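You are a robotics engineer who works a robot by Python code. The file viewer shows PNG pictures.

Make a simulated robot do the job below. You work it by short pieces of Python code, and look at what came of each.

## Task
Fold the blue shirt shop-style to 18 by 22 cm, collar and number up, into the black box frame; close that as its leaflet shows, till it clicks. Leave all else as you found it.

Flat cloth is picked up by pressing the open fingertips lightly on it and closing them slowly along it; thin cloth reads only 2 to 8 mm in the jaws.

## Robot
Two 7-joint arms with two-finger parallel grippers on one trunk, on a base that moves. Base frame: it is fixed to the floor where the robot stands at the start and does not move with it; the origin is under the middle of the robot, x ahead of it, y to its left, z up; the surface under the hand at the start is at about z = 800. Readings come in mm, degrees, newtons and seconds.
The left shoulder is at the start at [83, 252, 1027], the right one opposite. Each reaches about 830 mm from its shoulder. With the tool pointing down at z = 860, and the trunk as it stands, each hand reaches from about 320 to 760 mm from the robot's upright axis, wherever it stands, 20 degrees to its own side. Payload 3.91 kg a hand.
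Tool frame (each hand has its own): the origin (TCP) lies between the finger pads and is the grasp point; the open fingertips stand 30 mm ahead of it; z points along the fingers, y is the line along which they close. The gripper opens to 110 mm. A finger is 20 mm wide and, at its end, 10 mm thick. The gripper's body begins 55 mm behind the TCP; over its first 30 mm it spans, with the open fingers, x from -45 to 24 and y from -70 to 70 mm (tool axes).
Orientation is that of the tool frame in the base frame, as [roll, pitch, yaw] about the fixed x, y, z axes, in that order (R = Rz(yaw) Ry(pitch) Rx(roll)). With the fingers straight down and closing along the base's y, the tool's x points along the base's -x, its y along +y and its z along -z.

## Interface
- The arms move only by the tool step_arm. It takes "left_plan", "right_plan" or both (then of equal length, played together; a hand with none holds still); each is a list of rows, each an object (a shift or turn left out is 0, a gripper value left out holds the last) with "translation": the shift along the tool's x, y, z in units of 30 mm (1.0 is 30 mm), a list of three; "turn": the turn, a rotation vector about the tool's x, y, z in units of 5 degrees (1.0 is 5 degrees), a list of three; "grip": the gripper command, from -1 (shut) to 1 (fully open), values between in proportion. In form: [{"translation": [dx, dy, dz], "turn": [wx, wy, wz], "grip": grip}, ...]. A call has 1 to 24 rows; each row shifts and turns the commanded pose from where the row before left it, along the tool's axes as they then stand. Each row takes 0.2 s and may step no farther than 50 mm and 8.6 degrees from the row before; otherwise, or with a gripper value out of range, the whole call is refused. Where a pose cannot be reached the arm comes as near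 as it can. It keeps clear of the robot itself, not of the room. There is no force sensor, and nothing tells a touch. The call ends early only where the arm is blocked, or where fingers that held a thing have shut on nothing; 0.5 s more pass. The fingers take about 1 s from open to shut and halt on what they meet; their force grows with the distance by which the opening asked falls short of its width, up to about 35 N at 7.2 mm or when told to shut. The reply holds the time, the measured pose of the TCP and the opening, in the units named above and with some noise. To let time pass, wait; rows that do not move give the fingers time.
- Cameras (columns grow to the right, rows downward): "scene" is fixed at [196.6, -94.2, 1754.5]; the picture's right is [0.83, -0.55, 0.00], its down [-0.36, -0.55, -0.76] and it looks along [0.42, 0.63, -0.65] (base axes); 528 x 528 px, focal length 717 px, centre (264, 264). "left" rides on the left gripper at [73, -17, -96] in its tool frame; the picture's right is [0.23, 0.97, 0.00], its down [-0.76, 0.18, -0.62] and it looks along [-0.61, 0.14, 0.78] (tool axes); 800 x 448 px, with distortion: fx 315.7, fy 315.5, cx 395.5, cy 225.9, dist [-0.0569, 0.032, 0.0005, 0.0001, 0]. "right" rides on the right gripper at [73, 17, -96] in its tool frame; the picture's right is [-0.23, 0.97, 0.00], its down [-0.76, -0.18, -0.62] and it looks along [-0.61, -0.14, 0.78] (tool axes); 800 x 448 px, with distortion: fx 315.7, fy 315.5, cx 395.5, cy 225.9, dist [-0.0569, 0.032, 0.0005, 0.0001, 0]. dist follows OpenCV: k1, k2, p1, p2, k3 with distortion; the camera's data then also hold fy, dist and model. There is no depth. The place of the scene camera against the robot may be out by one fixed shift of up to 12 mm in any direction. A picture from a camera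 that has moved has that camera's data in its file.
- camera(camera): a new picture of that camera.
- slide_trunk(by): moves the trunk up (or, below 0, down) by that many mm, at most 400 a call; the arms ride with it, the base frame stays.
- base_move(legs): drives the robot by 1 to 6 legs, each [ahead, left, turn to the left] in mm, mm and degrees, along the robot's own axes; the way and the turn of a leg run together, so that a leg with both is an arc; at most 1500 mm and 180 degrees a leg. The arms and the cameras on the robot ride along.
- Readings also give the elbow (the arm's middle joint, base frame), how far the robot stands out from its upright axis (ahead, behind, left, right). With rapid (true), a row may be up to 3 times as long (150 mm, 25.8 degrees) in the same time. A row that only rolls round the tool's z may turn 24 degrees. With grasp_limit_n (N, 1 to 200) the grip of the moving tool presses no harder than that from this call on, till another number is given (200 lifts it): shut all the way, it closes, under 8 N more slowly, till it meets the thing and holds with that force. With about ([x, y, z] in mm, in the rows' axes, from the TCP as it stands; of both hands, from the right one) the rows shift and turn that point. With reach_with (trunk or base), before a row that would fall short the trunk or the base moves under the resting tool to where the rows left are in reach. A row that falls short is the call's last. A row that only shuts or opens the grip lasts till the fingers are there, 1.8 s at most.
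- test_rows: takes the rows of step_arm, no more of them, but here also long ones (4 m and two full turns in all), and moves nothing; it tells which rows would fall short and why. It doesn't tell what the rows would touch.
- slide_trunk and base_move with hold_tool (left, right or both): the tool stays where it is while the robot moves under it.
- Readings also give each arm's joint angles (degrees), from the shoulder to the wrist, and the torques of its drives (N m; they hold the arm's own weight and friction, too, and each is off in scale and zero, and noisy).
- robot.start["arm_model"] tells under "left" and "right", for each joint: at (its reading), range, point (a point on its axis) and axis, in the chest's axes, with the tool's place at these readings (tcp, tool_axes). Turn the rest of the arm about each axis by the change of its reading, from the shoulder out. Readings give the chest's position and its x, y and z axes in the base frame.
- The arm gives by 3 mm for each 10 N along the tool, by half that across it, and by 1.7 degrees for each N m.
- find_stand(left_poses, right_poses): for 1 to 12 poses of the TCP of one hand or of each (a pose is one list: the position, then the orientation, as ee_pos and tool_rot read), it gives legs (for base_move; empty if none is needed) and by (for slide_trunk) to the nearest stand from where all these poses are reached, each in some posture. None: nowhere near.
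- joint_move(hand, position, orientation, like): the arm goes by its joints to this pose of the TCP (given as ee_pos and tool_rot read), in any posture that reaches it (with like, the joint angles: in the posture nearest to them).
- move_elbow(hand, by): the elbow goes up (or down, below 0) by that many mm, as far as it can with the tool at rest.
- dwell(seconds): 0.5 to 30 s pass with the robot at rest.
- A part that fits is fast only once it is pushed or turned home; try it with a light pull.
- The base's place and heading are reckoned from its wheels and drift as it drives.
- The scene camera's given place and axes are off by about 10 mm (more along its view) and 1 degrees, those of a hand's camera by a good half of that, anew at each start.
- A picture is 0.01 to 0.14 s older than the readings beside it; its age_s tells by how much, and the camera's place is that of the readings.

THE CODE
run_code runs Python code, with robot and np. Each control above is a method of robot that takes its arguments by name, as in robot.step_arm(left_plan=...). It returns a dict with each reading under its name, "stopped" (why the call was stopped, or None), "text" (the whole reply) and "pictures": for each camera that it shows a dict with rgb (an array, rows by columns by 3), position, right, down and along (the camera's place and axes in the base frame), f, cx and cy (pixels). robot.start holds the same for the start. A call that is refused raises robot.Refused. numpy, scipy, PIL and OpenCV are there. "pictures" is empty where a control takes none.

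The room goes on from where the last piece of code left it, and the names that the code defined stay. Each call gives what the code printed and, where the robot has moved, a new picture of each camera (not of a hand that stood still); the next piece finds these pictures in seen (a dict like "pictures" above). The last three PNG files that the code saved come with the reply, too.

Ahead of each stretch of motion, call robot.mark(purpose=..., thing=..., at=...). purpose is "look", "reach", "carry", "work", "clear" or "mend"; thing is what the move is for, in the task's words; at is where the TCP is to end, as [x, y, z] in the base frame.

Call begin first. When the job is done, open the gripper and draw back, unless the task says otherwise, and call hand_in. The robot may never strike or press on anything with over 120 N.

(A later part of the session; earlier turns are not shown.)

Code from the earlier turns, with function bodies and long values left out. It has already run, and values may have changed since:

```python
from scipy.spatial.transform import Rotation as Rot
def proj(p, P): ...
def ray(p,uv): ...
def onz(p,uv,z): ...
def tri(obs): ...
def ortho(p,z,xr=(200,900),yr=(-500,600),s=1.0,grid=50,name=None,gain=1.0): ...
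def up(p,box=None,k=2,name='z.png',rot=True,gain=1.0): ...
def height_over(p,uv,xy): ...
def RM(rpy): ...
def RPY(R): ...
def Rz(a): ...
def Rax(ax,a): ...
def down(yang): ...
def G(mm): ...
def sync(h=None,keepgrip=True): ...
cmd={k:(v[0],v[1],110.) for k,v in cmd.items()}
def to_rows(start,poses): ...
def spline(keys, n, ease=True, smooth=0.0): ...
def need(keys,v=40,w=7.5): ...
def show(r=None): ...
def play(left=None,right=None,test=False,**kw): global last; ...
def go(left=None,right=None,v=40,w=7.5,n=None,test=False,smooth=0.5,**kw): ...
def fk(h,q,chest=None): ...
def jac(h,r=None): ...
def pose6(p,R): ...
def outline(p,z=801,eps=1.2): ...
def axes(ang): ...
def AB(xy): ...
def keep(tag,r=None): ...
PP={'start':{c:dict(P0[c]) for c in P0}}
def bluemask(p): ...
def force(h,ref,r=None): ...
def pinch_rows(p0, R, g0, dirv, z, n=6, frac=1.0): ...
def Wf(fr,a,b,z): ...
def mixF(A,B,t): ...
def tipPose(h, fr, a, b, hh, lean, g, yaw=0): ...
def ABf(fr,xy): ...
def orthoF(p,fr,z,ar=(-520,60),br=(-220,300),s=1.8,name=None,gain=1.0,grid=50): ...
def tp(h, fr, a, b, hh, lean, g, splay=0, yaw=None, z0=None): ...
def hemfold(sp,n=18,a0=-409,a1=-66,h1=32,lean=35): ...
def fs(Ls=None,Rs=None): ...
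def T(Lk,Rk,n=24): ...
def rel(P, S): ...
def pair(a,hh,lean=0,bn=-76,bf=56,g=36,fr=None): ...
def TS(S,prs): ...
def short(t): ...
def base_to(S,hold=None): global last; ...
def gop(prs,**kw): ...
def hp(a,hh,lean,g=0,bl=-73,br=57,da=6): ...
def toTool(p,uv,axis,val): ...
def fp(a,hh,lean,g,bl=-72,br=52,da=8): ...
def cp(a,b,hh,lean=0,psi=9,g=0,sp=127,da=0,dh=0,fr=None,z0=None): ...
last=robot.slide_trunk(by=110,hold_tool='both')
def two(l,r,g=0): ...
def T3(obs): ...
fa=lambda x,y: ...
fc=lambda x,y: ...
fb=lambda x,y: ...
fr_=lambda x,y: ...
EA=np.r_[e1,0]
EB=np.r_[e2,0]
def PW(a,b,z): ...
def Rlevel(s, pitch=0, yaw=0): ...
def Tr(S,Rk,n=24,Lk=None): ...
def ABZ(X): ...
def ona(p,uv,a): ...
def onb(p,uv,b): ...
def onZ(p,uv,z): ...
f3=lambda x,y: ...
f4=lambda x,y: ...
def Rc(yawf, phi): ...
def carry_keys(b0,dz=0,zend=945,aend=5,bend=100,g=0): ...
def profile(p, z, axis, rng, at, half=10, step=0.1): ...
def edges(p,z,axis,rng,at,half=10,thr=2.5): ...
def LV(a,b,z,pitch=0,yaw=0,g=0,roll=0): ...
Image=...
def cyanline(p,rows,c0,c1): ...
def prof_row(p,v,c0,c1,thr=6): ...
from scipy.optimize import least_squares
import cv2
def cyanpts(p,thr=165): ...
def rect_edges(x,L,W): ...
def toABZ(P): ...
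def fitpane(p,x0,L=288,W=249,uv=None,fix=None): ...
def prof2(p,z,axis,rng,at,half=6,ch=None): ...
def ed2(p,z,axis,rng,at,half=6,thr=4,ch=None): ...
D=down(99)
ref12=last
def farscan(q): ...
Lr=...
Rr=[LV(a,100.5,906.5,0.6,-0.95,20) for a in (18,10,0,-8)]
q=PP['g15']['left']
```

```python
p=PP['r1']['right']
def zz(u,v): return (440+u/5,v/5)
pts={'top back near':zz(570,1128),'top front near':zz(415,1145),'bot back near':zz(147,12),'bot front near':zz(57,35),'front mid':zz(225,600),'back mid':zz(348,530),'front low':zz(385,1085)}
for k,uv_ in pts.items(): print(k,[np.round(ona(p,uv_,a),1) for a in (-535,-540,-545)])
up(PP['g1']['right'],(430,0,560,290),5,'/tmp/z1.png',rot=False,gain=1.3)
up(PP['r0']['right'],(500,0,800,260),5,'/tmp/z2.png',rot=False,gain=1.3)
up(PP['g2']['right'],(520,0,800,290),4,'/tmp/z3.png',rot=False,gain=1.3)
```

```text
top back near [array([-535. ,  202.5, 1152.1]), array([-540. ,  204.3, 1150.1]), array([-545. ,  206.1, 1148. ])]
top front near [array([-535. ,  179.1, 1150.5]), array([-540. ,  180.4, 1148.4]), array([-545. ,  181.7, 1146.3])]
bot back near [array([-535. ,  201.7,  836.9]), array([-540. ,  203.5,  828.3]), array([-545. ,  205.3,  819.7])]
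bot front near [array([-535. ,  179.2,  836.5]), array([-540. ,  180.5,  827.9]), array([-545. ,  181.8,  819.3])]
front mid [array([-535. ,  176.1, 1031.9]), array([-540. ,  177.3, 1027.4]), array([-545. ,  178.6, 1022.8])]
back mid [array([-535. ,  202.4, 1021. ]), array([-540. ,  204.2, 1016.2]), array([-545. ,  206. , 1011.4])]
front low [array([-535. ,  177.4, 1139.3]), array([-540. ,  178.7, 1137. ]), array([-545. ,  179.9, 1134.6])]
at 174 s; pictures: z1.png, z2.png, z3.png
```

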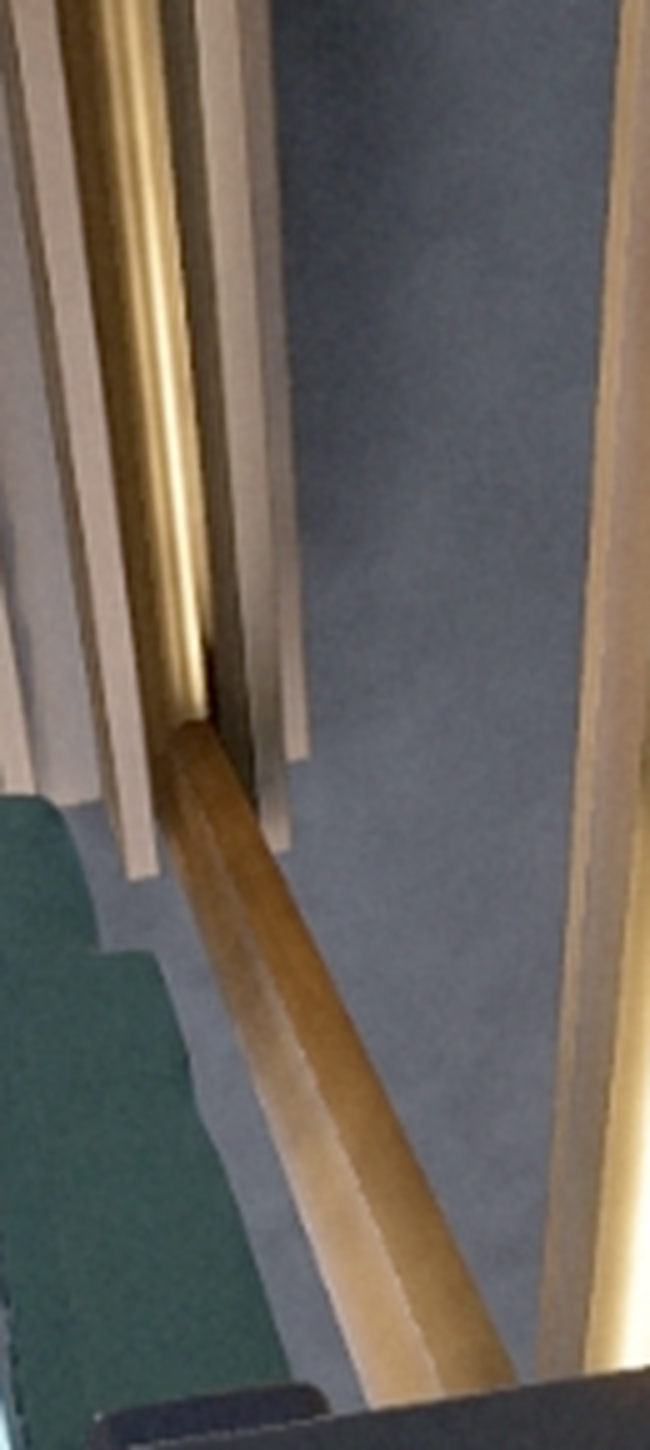

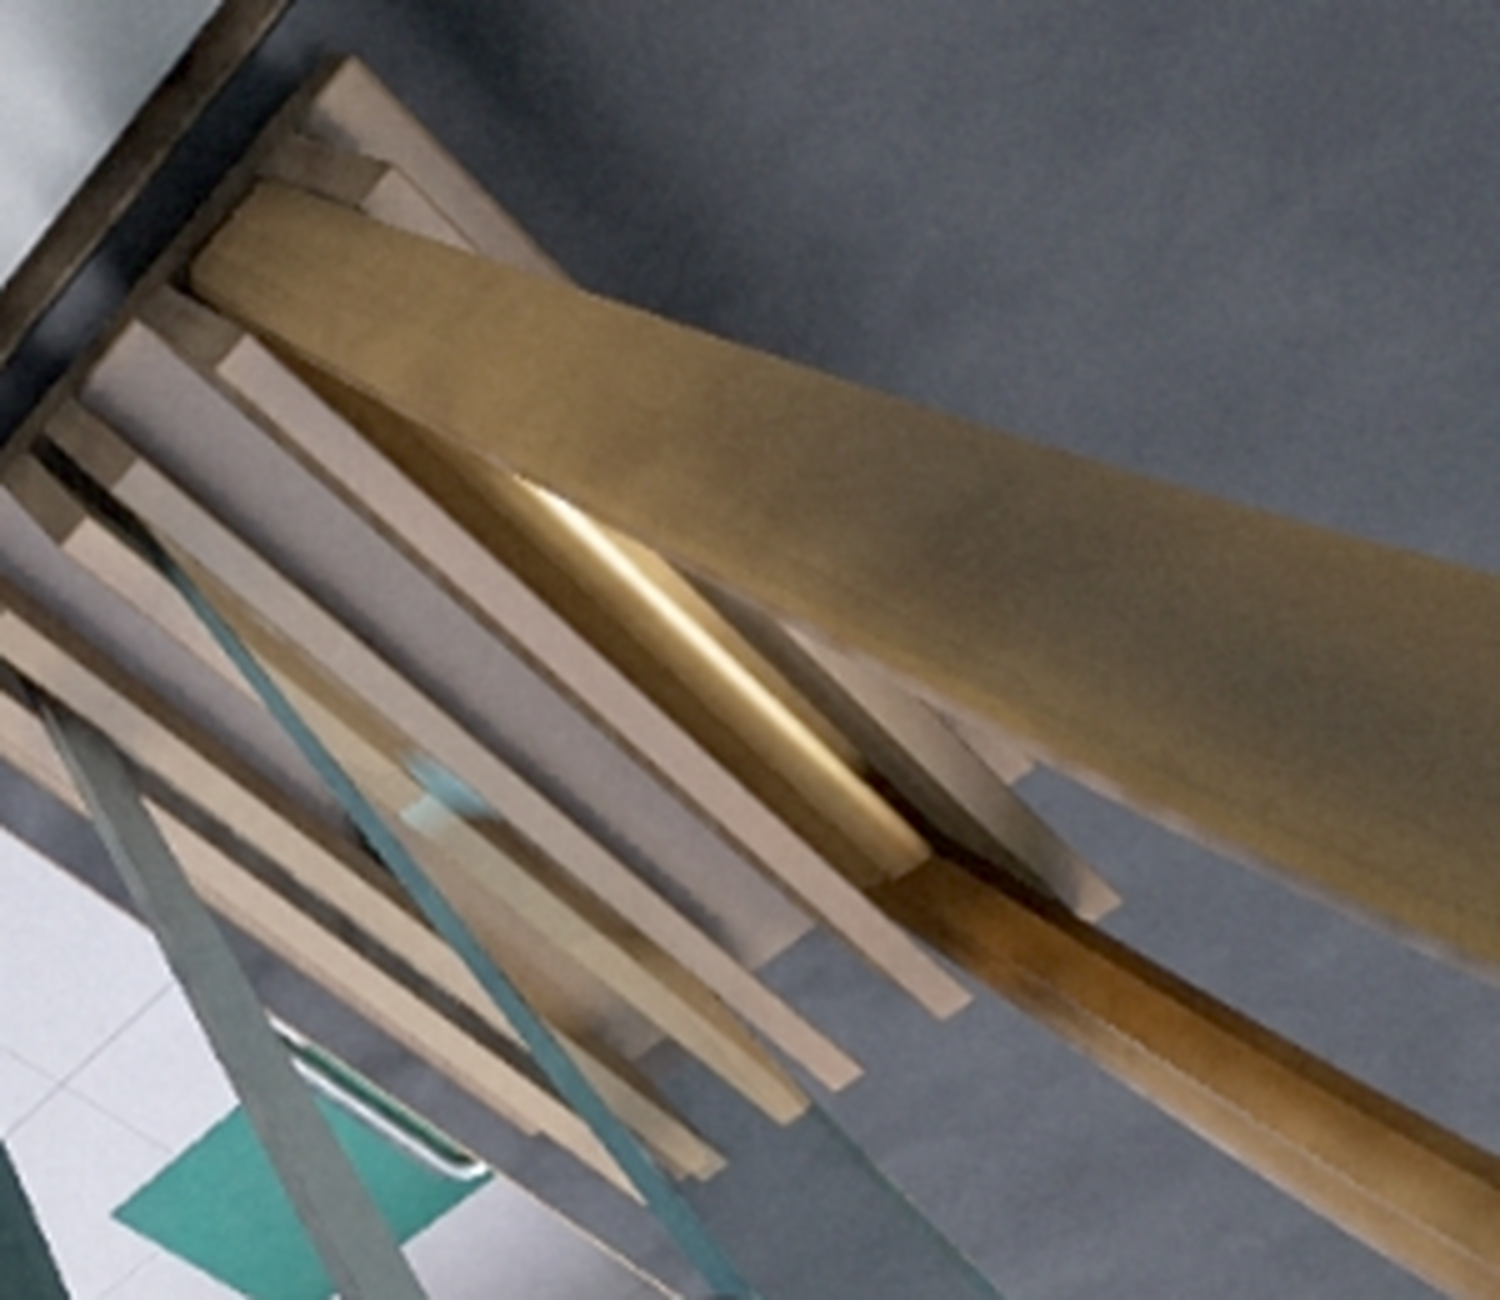

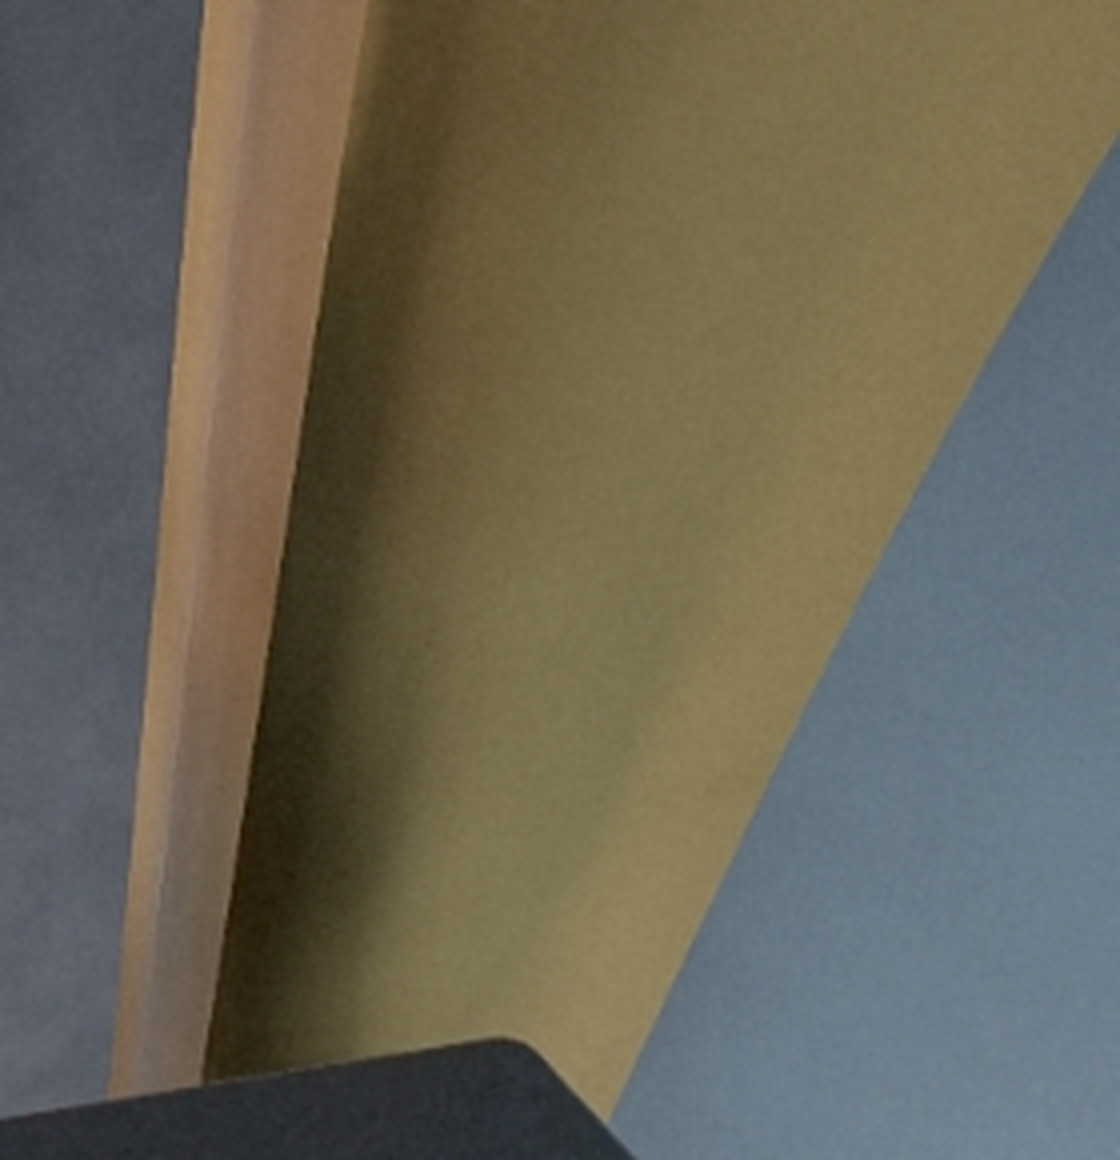

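```python
p=PP['g1']['right']
for u,v in ((372,1400),(440,1392),(515,1380),(243,1000),(283,1000),(336,1000)):
    print((u,v),[np.round(ona(p,(430+u/5,v/5),a),1) for a in (-800,-805)])
ZZ=np.array([0,0,1.])
def RH(yaw): return Rz(-yaw)@Rlevel(1)   # level, fingers turned from +a towards +b
R0=RH(90);R1=down(99)
print(np.round([R0[:,i]@e for i in range(3) for e in (EA,EB,ZZ)],2))
def RQ(t): return R0@Rot.from_rotvec(t*Rot.from_matrix(R0.T@R1).as_rotvec()).as_matrix()
print(np.degrees(Rot.from_matrix(R0.T@R1).magnitude()))
K_go=[(PW(-90,85,985),RH(14),28),(PW(-300,65,1085),RH(45),42),(PW(-540,70,1128),RH(78),56),(PW(-650,90,1135),RH(90),58),(PW(-685,115,1135),R0,58)]
K_in=[(PW(-685,166,1135),R0,58),(PW(-685,166,1200),R0,0)]
K_c=[(PW(-600,125,1210),R0,0),(PW(-450,100,1205),RQ(.12),0),(PW(-300,95,1170),RQ(.36),0),(PW(-170,98,1105),RQ(.62),0),(PW(-50,101,1030),RQ(.85),0),(PW(50,101,965),R1,0),(PW(58,101,920),R1,0)]
r=robot.test_rows(right_plan=to_rows(cmd['right'],K_go+K_in+K_c));print(r['text'])
```

```text
(372, 1400) [array([-800. ,  173.6, 1092.9]), array([-805. ,  174.6, 1088.8])]
(440, 1392) [array([-800. ,  183.1, 1093.4]), array([-805. ,  184.4, 1089.2])]
(515, 1380) [array([-800. ,  193.7, 1093.3]), array([-805. ,  195.2, 1089.2])]
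(243, 1000) [array([-800. ,  175.9,  989.8]), array([-805. ,  177. ,  982.9])]
(283, 1000) [array([-800. ,  183.2,  992.3]), array([-805. ,  184.4,  985.4])]
(336, 1000) [array([-800. ,  192.5,  995.4]), array([-805. ,  194.1,  988.6])]
[-1.  0.  0.  0.  0. -1.  0.  1.  0.]
120.00000000000001
right hand would fall short: row 2, 3, 4, 5, 9, 10, 13, 14 (row 2: joint 4 at its end (1 is at the shoulder); short by 24.0 mm and 3.0 degrees; no clear posture reaches the last pose from here; it does with the base 71.0 mm ahead and 71.0 to the left; it does with the tool turned by [30.0, 5.0, 0.0] degrees about the base axes; with reach_with the robot looks for a place from which the rows are in reach)
at 174 s; pictures: scene
```

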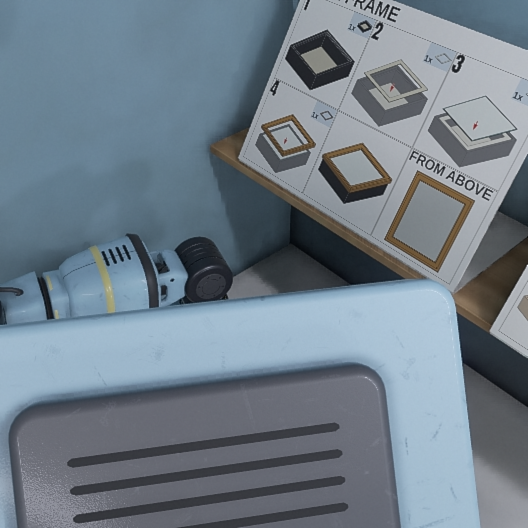

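```python
RNG={h:np.array(robot.start['arm_model'][h]['range']) for h in ('left','right')}
def chest_for(S,base=None):
    # chest pose if the base stood at S=(x,y,h); trunk as now
    x0,y0,h0=last['robot x, y, heading'];Rr=Rz(S[2]-h0)
    c=np.array(last['chest position']);A=np.array(last['chest axes'])
    return (Rr@(c-[x0,y0,0])+[S[0],S[1],0],(Rr@A.T).T)
def ik(h,p,R,q0,ch,w=0.02):
    lo,hi=RNG[h][:,0]+1,RNG[h][:,1]-1;q0=np.clip(q0,lo+.01,hi-.01)
    def res(q):
        P,Rr,_,_=fk(h,q,ch)
        return np.r_[P-p,np.degrees(Rot.from_matrix(R.T@Rr).as_rotvec())*5,w*(q-q0)]
    s=least_squares(res,q0,bounds=(lo,hi),max_nfev=60)
    return s.x,np.linalg.norm(s.fun[:3]),np.linalg.norm(s.fun[3:6])/5
S0=last['robot x, y, heading'];ch=chest_for(S0)
P,Rr,pts,axs=fk('right',last['right_joint angles'],ch);print(P,last['right_ee_pos']);print([np.round(ABZ(x)) for x in pts])
def chain(keys,S,q=None,h='right',pr=True):
    ch=chest_for(S);q=np.array(last[h+'_joint angles'] if q is None else q);out=[]
    for p,R,g in keys:
        q,e,er=ik(h,p,R,q,ch);out.append((q,e,er))
        if pr: print(np.round(ABZ(p)),np.round(q),round(e,1),round(er,1),'elb',np.round(ABZ(fk(h,q,ch)[2][3])))
    return out
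chain(K_go+K_in+K_c,S0);
```

```text
[569.1 227.9 906.6] [569.0, 227.7, 905.6]
[array([-360., -309., 1133.]), array([-430., -309., 1133.]), array([-449., -238., 1065.]), array([-465.,  -61.,  911.]), array([-386.,    2.,  896.]), array([-200.,   95.,  909.]), array([-145.,   96.,  908.])]
[-90.  85. 985.] [  60.   19.  -49.  112. -107.   30.   61.] 0.0 0.0 elb [-515. -118.  873.]
[-300.   65. 1085.] [  41.   24.  -10.  143. -131.   54.   90.] 13.5 1.4 elb [-563. -206.  844.]
[-540.   70. 1128.] [  34.   29.   32.  143. -126.   66.   90.] 13.5 1.4 elb [-604. -247.  854.]
[-650.   90. 1135.] [  35.   32.   40.  135. -130.   65.   89.] 0.0 0.0 elb [-621. -247.  865.]
[-685.  115. 1135.] [  38.   34.   39.  126. -127.   62.   84.] 0.0 0.0 elb [-633. -237.  877.]
[-685.  166. 1135.] [  45.   35.   31.  118. -132.   58.   83.] 0.0 0.0 elb [-632. -203.  889.]
[-685.  166. 1200.] [  55.   41.   27.  117. -132.   65.   89.] 0.0 0.0 elb [-658. -172.  930.]
[-600.  125. 1210.] [  55.   38.   23.  134. -141.   76.  102.] 0.0 0.0 elb [-642. -162.  920.]
[-450.  100. 1205.] [  85.   38.  -23.  143. -163.  109.  141.] 14.2 1.1 elb [-627.  -67. 1012.]
[-300.   95. 1170.] [  96.   26.  -48.  129. -163.  114.  171.] 70.2 15.1 elb [-557.  -14. 1041.]
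[-170.   98. 1105.] [  94.   -4.  -40.   90. -163.  114.  171.] 131.3 28.2 elb [-386.    4. 1025.]
[ -50.  101. 1030.] [ 100.  -22.  -27.   50. -163.  114.  171.] 150.7 37.5 elb [-293.  -11. 1068.]
[ 50. 101. 965.] [  79.  -22.  -20.   64. -163.  111.  171.] 189.3 47.7 elb [-296.  -50.  969.]
[ 58. 101. 920.] [  72.  -22.  -20.   65. -163.  104.  171.] 180.5 47.7 elb [-296.  -73.  938.]
at 174 s; pictures: none, as the robot has not moved
```

```python
Qf=R1@R0.T
def FQ(t): return Rot.from_rotvec(t*Rot.from_matrix(Qf).as_rotvec()).as_matrix()
def plan(tau):
    Rg=RH(90-tau)
    K_go=[(PW(-90,95,985),RH(5),28),(PW(-300,120,1085),RH(15),42),(PW(-540,115,1128),RH(35),56),(PW(-700,120,1135),RH(50),58),(PW(-725,130,1135),Rg,58)]
    K_in=[(PW(-697,168,1135),Rg,58),(PW(-697,168,1200),Rg,0)]
    K_c=[(PW(-600,130,1210),Rg,0),(PW(-450,115,1205),FQ(.12)@Rg,0),(PW(-300,105,1170),FQ(.36)@Rg,0),(PW(-170,95,1105),FQ(.62)@Rg,0),(PW(-50,90,1030),FQ(.85)@Rg,0),(PW(50,90,960),Qf@Rg,0),(PW(58,90,915),Qf@Rg,0)]
    return K_go+K_in+K_c
for tau in (30,40):
    print(tau);chain(plan(tau),S0)
    r=robot.test_rows(right_plan=to_rows(cmd['right'],plan(tau)));print(r['text'])
```

```text
30
[-90.  95. 985.] [ 83.  28. -74. 104. -51.  16.  22.] 0.0 0.0 elb [-560.  -49.  968.]
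[-300.  120. 1085.] [ 82.  59. -56. 117. -37.  26.  25.] 0.0 0.0 elb [-703. -141. 1036.]
[-540.  115. 1128.] [ 86.  93. -62. 111.   4.  37.  -4.] 0.0 0.0 elb [-764. -295. 1141.]
[-700.  120. 1135.] [ 87. 100. -65.  93.   9.  46.  -7.] 0.0 0.0 elb [-763. -328. 1158.]
[-725.  130. 1135.] [ 88. 101. -67.  95.  13.  36.  -9.] 0.0 0.0 elb [-762. -337. 1162.]
[-697.  168. 1135.] [ 88.  95. -63.  95.   6.  30.  -4.] 0.0 0.0 elb [-764. -304. 1146.]
[-697.  168. 1200.] [ 89.  94. -53.  93. -14.  31.  18.] 0.0 0.0 elb [-764. -300. 1149.]
[-600.  130. 1210.] [ 84. 101. -48. 116. -16.  13.  26.] 0.0 0.0 elb [-761. -334. 1174.]
[-450.  115. 1205.] [ 29. 120.   5. 140.  -3. -28.  44.] 0.0 0.0 elb [-717. -284. 1303.]
[-300.  105. 1170.] [ -7. 146.  54. 141.  39. -69.  59.] 0.0 0.0 elb [-596. -132. 1363.]
[-170.   95. 1105.] [-46. 146.  90. 135.  49. -87.  61.] 81.6 10.7 elb [-591.  -28. 1217.]
[ -50.   90. 1030.] [-56. 146.  90. 131.  55. -75.  81.] 170.8 21.5 elb [-591.  -18. 1167.]
[ 50.  90. 960.] [-65. 146.  88. 127.  54. -63.  94.] 244.4 27.9 elb [-591.  -16. 1121.]
[ 58.  90. 915.] [-65. 146.  83. 127.  51. -59.  96.] 255.2 28.0 elb [-592.  -17. 1119.]
right hand would fall short: row 10, 11, 12, 13, 14 (row 10: joint 4 at its end (1 is at the shoulder); short by 105.0 mm and 19.0 degrees; no clear posture reaches the last pose from here; it does with the base 71.0 mm ahead and 71.0 to the left; it does with the tool turned by [13.0, 2.0, 8.0] degrees about the base axes; with reach_with the robot looks for a place from which the rows are in reach)
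40
[-90.  95. 985.] [ 83.  28. -74. 104. -51.  16.  22.] 0.0 0.0 elb [-560.  -49.  968.]
[-300.  120. 1085.] [ 82.  59. -56. 117. -37.  26.  25.] 0.0 0.0 elb [-703. -141. 1036.]
[-540.  115. 1128.] [ 86.  93. -62. 111.   4.  37.  -4.] 0.0 0.0 elb [-764. -295. 1141.]
[-700.  120. 1135.] [ 87. 100. -65.  93.   9.  46.  -7.] 0.0 0.0 elb [-763. -328. 1158.]
[-725.  130. 1135.] [ 87.  97. -64.  86.   6.  50.  -4.] 0.0 0.0 elb [-764. -312. 1150.]
[-697.  168. 1135.] [ 89.  90. -62.  86.   0.  45.   0.] 0.0 0.0 elb [-763. -281. 1134.]
[-697.  168. 1200.] [ 95.  89. -56.  84. -13.  46.  17.] 0.0 0.0 elb [-763. -274. 1137.]
[-600.  130. 1210.] [ 95.  97. -56. 109. -13.  28.  21.] 0.0 0.0 elb [-764. -316. 1154.]
[-450.  115. 1205.] [  57.   61.    1.  135. -117.   47.  126.] 0.0 0.0 elb [-723. -204. 1010.]
[-300.  105. 1170.] [  80.   24.  -33.  143. -163.   97.  164.] 4.1 0.2 elb [-548.  -44.  967.]
[-170.   95. 1105.] [  79.    1.  -31.  130. -163.  113.  171.] 59.6 19.9 elb [-422.  -32.  946.]
[ -50.   90. 1030.] [  63.  -13.  -25.  113. -163.   99.  171.] 103.0 40.0 elb [-341.  -98.  889.]
[ 50.  90. 960.] [  46.  -22.  -25.   97. -163.   72.  171.] 125.2 49.8 elb [-294. -184.  855.]
[ 58.  90. 915.] [  41.  -22.  -25.   93. -163.   63.  171.] 118.6 48.8 elb [-293. -208.  845.]
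right hand would fall short: row 10, 11, 12, 13, 14 (row 10: joint 4 at its end (1 is at the shoulder); short by 74.0 mm and 14.0 degrees; no clear posture reaches the last pose from here; it does with the base 71.0 mm ahead and 71.0 to the left; it does with the tool turned by [13.0, 24.0, 14.0] degrees about the base axes; with reach_with the robot looks for a place from which the rows are in reach)
at 174 s; pictures: scene
```

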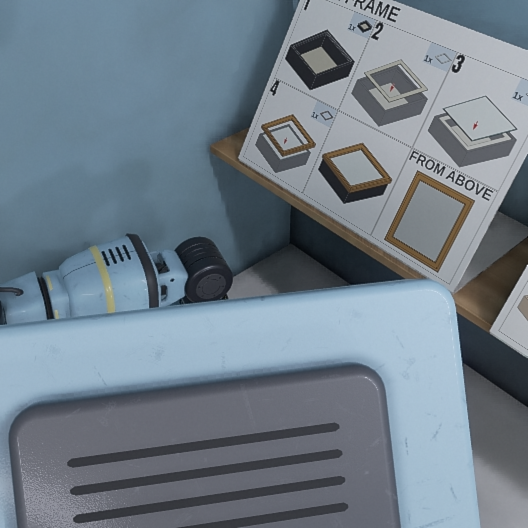

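```python
rng=np.random.default_rng(0)
def sols(p,R,S,h='right',n=14):
    ch=chest_for(S);out=[];best=1e9
    for i in range(n):
        q0=np.array([rng.uniform(60,150),rng.uniform(-10,70),rng.uniform(-110,-30),rng.uniform(30,110),rng.uniform(-150,150),rng.uniform(-100,100),rng.uniform(-150,150)])
        q,e,er=ik(h,p,R,q0,ch,0.01);best=min(best,e+5*er)
        if e<0.5 and er<0.2: out.append((q,fk(h,q,ch)[2][3]))
    return out,best
import time
for S in (S0,(128,-12,19),(128,-12,29)):
  for tau in (0,20,30,40):
    Rf=Qf@RH(90-tau);p=PW(58,101,897)-30*Rf[:,2]
    o,b=sols(p,Rf,S)
    print(S,tau,np.round([Rf[:,2]@EA,Rf[:,2]@EB,Rf[2,2]],2),len(o),round(b,1),[ (np.round(q).astype(int).tolist(),int(e[2])) for q,e in o[:3]])
```

```text
[128.1, -11.9, 9.0] 0 [-0. -0. -1.] 0 52.5 []
[128.1, -11.9, 9.0] 20 [-0.   0.3 -0.9] 0 33.8 []
[128.1, -11.9, 9.0] 30 [-0.   0.5 -0.9] 0 31.2 []
[128.1, -11.9, 9.0] 40 [-0.   0.6 -0.8] 0 31.9 []
(128, -12, 19) 0 [-0. -0. -1.] 8 0.0 [([106, -18, -75, 53, 71, -98, 78], 1082), ([101, -20, -65, 53, 58, -104, 76], 1058), ([132, -21, -121, 53, -55, 72, -105], 1197)]
(128, -12, 19) 20 [-0.   0.3 -0.9] 11 0.0 [([99, -16, -74, 71, 46, -103, 87], 1045), ([127, -16, -107, 71, 85, -77, 99], 1176), ([86, -22, -57, 71, 21, -111, 74], 990)]
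(128, -12, 19) 30 [-0.   0.5 -0.9] 10 0.0 [([120, -16, -101, 76, 66, -86, 105], 1143), ([92, -17, -72, 76, 28, -107, 85], 1010), ([109, -15, -90, 76, -128, 96, -81], 1088)]
(128, -12, 19) 40 [-0.   0.6 -0.8] 12 0.0 [([76, -22, -63, 80, -4, -110, 72], 948), ([133, -22, -117, 80, -108, 76, -62], 1200), ([103, -16, -88, 80, 36, -102, 100], 1057)]
(128, -12, 29) 0 [-0. -0. -1.] 10 0.0 [([92, -8, -54, 71, 50, -114, 81], 1009), ([92, -8, -54, 71, 50, -114, 81], 1009), ([133, -5, -118, 71, 117, -69, 86], 1212)]
(128, -12, 29) 20 [-0.   0.3 -0.9] 12 0.0 [([135, -6, -116, 84, -88, 71, -72], 1219), ([124, -2, -103, 84, 79, -83, 107], 1166), ([131, -4, -111, 84, 87, -75, 108], 1200)]
(128, -12, 29) 30 [-0.   0.5 -0.9] 12 0.0 [([126, -5, -107, 88, -108, 84, -65], 1175), ([118, -3, -99, 88, -117, 92, -68], 1134), ([134, -8, -116, 88, -100, 76, -62], 1213)]
(128, -12, 29) 40 [-0.   0.6 -0.8] 13 0.0 [([92, -5, -76, 91, 23, -114, 95], 998), ([124, -7, -108, 91, 61, -91, 121], 1160), ([124, -7, -108, 91, -119, 91, -59], 1161)]
at 174 s; pictures: none, as the robot has not moved
```

```python
print(robot.start['text'][:1500] if 'text' in robot.start else robot.start.keys())
Image.fromarray(PP['start']['scene']['rgb']).resize((1056,1056),Image.LANCZOS).save('/tmp/z1.png')
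tags=[t for t in PP if t not in ('start',)]
th=[]
for t in ['start','h1','h3','h5','h8','c1','c3','c6','m2','m4','m6','s1']:
    for c in ('left','right'):
        if c in PP[t]:
            im=cv2.resize(PP[t][c]['rgb'],(400,224));cv2.putText(im,t+c[0],(5,20),0,.7,(255,0,0),2);th.append(im)
while len(th)%4: th.append(th[0]*0)
Image.fromarray(np.vstack([np.hstack(th[i:i+4]) for i in range(0,len(th),4)])).save('/tmp/z2.png')
```

```text
clock: 0.0
left_ee_pos: [529.5, 251.0, 1007.0]
left_tool_rot: [-179.6, 0.2, 179.7]
left_opening: 109.9
left_joint angles: [152.7, 44.7, -100.6, 94.9, 110.9, -97.5, 49.5]
left_joint torques: [15.97, -2.75, 8.78, -1.89, 0.0, -0.04, 0.05]
left_elbow: [311.8, 465.0, 1144.0]
right_ee_pos: [427.1, 59.7, 1029.2]
right_tool_rot: [179.7, 0.0, -179.6]
right_opening: 109.9
right_joint angles: [148.5, 3.5, -84.1, 88.1, -65.9, 97.3, -93.0]
right_joint torques: [16.61, 1.54, 7.84, -4.07, -0.03, -0.33, 0.11]
right_elbow: [385.9, -242.9, 1166.2]
trunk travel left (down, up): [-287.0, 227.0]
robot x, y, heading: [-2.8, -1.6, -0.1]
stands out: [580.0, 320.0, 540.0, 320.0]
chest position: [66.3, -0.1, 1038.0]
chest axes: [[0.8263, 0.0, -0.5632], [0.0, 1.0, 0.0], [0.5632, 0.0, 0.8263]]
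at 174 s; pictures: z1.png, z2.png
```

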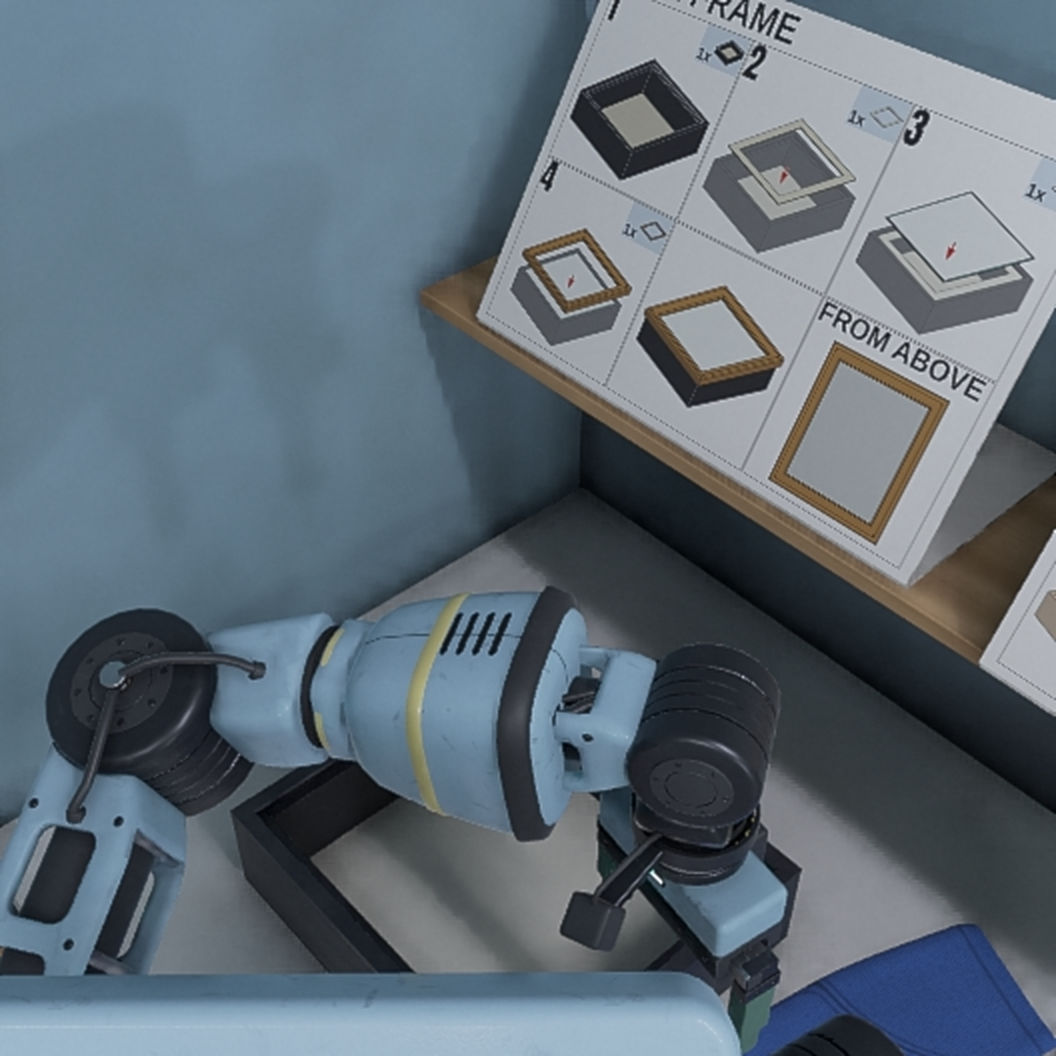

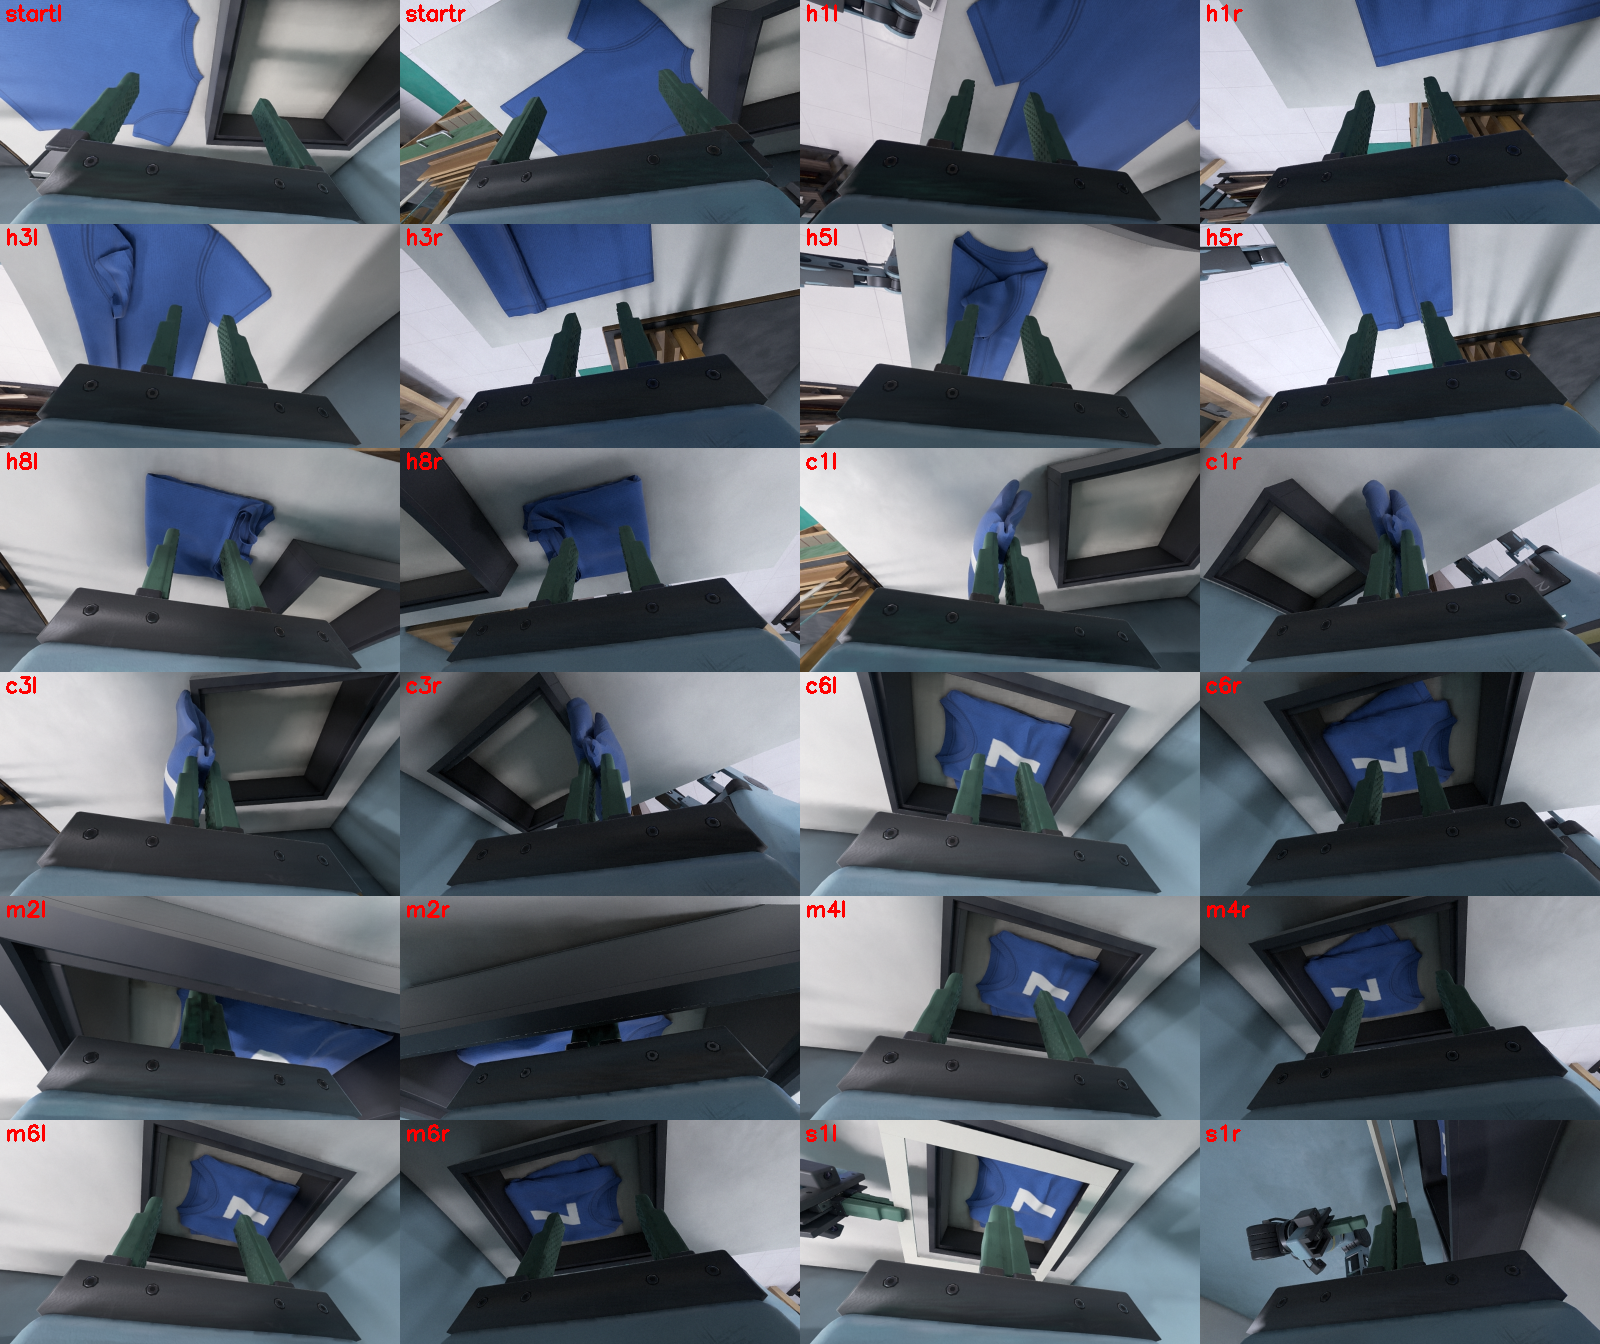

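```python
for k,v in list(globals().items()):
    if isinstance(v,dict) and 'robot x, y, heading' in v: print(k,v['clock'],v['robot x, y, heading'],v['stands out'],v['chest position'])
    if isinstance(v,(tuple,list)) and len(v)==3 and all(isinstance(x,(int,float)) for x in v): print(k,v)
for t in ('c1','c3','c6','m4','m6'):
    p=PP[t]['right'];print(t,np.round(ABZ(p['tcp'])),np.round([p['Rt'][:,2]@EA,p['Rt'][:,2]@EB,p['Rt'][2,2]],2))
up(PP['c1']['right'],(480,150,800,400),4,'/tmp/z1.png',rot=False,gain=1.2)
up(PP['r0']['right'],(0,80,320,400),4,'/tmp/z2.png',rot=False,gain=1.2)
th=[]
for t in PP:
    for c in ('left','right'):
        if c in PP[t] and t[0] in 'hpdf':
            im=cv2.resize(PP[t][c]['rgb'],(266,149));cv2.putText(im,t+c[0],(5,20),0,.6,(255,0,0),2);th.append(im)
while len(th)%6: th.append(th[0]*0)
Image.fromarray(np.vstack([np.hstack(th[i:i+6]) for i in range(0,len(th),6)])).save('/tmp/z3.png')
```

```text
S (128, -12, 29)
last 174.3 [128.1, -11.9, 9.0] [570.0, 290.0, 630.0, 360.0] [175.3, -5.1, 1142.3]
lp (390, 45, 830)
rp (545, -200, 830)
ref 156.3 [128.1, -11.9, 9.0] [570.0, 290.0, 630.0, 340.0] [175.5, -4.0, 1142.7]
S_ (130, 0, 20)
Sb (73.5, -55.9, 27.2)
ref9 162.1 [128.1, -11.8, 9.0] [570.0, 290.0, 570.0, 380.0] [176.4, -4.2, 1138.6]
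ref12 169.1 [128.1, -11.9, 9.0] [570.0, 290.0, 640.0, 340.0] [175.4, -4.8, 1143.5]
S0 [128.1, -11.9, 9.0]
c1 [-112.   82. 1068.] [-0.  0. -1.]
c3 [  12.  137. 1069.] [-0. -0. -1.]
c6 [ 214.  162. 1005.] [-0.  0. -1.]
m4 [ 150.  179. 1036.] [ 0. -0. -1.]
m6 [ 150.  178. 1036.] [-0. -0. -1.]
at 174 s; pictures: z1.png, z2.png, z3.png
```

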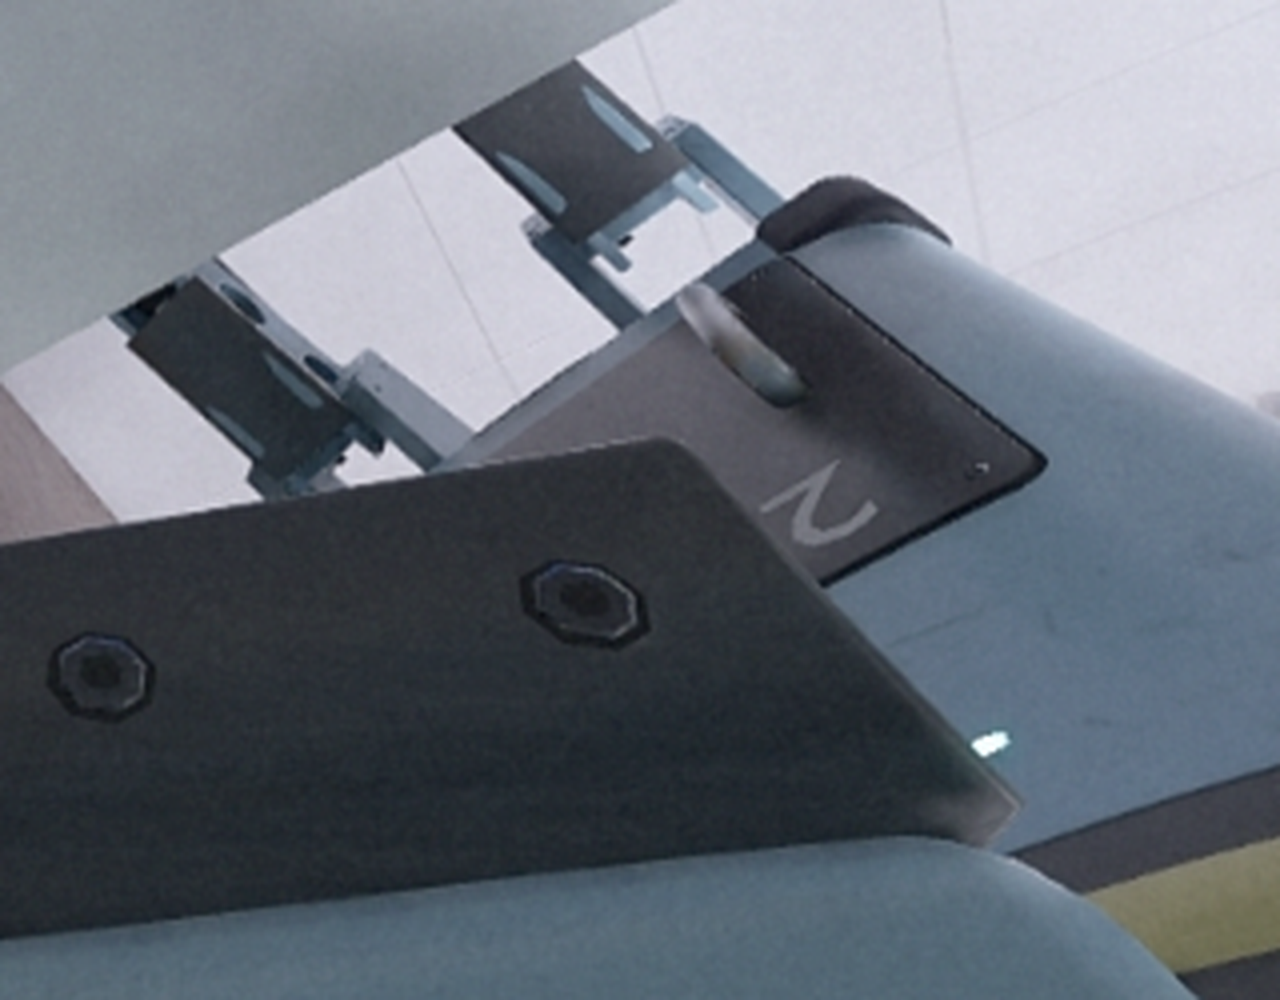

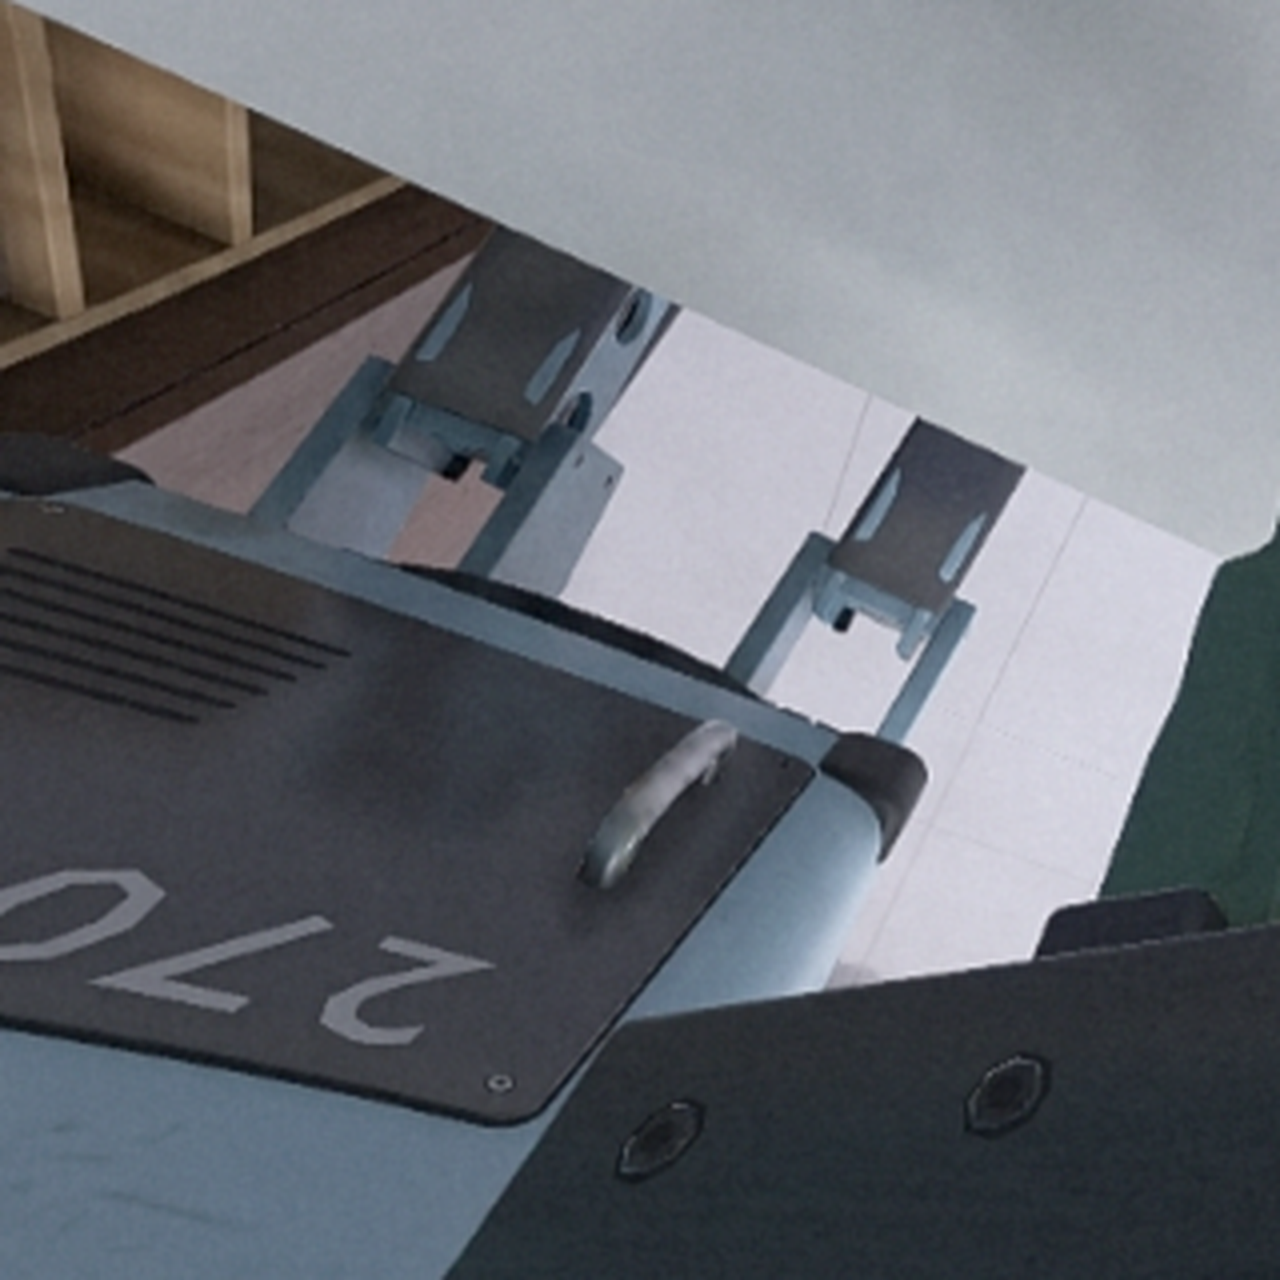

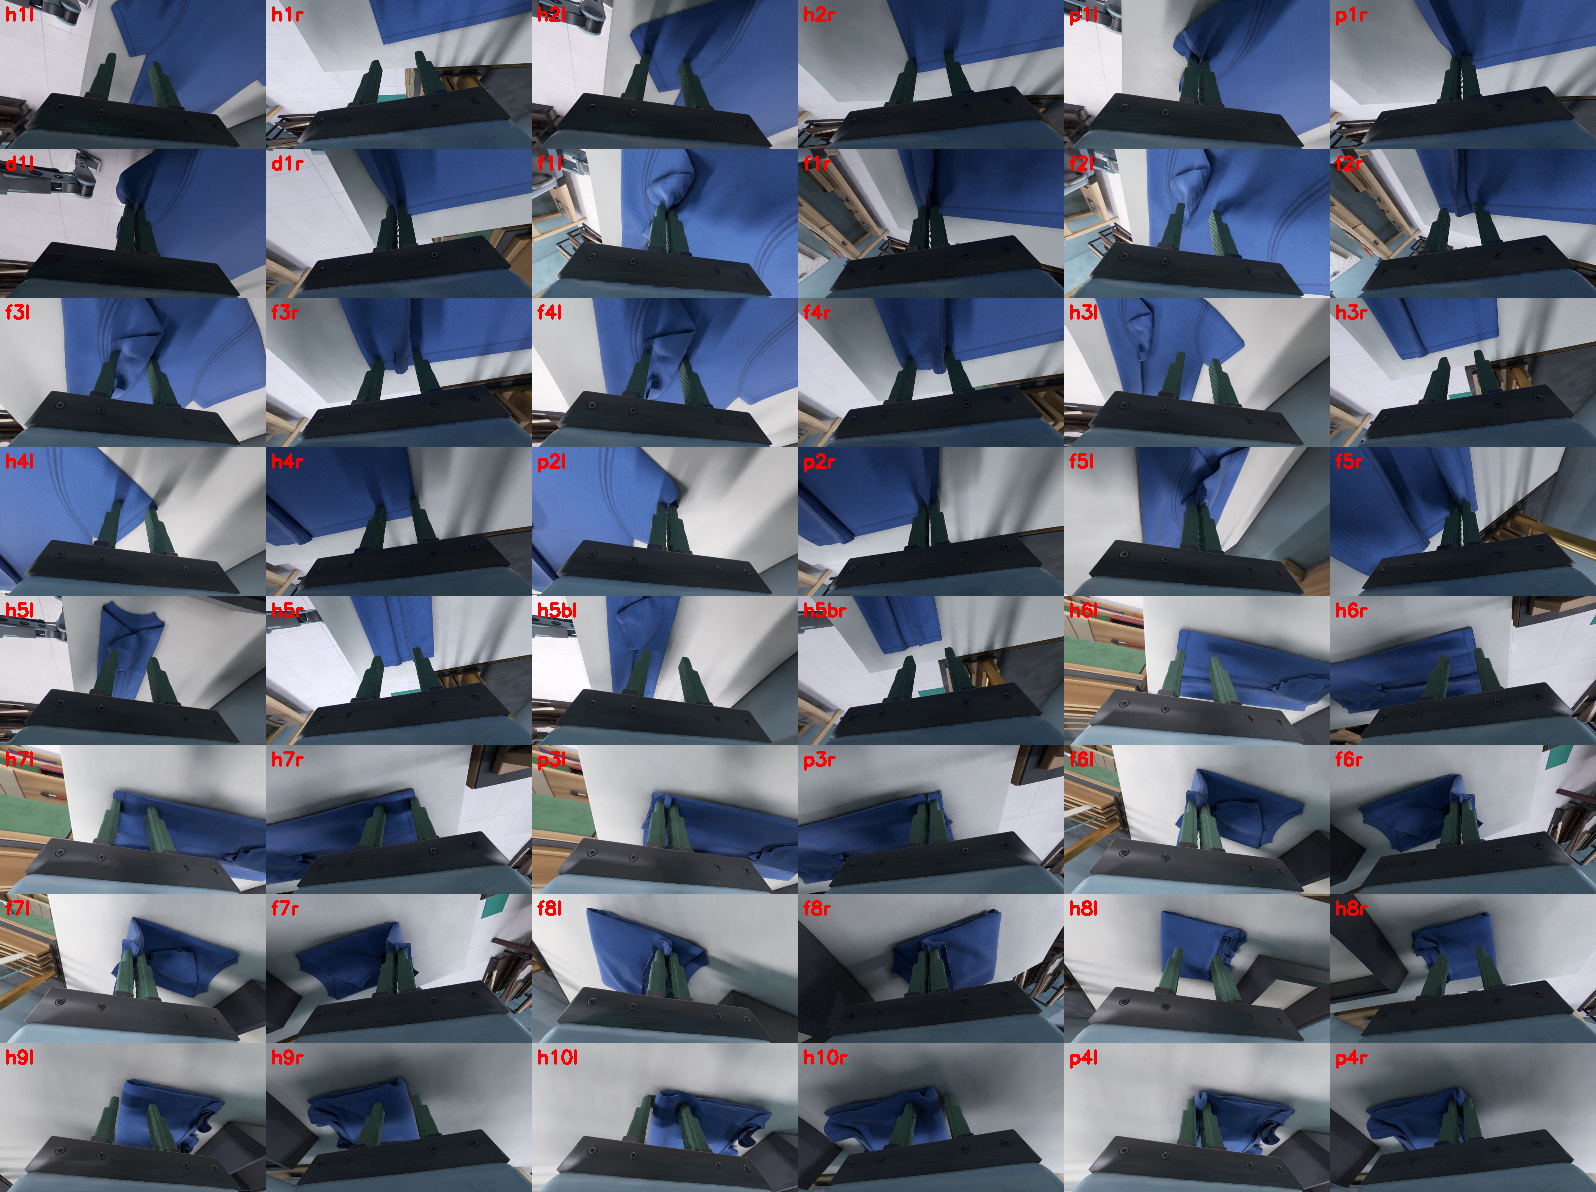

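```python
pr0=PP['r0']['right'];pc1=PP['c1']['right']
for z in (300,400,500,600):
    A=[PW(*onZ(pr0,(u/4,80+v/4),z)) for u,v in ((465,415),(885,592))]
    B=[PW(*onZ(pc1,(480+u/4,150+v/4),z)) for u,v in ((305,440),(612,205))]
    f=lambda P:(np.round((P[0]+P[1])[:2]/2),round(np.linalg.norm(P[0]-P[1])),round(np.degrees(np.arctan2(*(P[0]-P[1])[1::-1]))-90,1))
    print(z,f(A),f(B))
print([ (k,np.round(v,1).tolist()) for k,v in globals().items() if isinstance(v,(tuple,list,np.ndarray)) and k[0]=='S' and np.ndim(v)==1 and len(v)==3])
print('table edge',[np.round(onZ(pr0,(u/4,80+v/4),803)) for u,v in ((10,5),(620,280),(1215,553))])
up(PP['c6']['right'],(600,250,800,448),5,'/tmp/z1.png',rot=False,gain=1.2)
up(PP['c3']['right'],(420,130,800,400),4,'/tmp/z2.png',rot=False,gain=1.2)
```

```text
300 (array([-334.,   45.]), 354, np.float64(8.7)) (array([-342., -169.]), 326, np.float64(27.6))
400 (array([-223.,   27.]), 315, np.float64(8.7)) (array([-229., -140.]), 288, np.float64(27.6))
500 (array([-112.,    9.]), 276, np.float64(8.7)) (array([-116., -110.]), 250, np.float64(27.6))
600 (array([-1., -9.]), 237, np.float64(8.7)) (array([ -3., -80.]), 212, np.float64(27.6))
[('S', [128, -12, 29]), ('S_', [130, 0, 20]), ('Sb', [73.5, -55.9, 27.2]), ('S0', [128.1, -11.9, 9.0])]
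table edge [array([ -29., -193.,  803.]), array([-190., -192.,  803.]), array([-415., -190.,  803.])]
at 174 s; pictures: z1.png, z2.png
```

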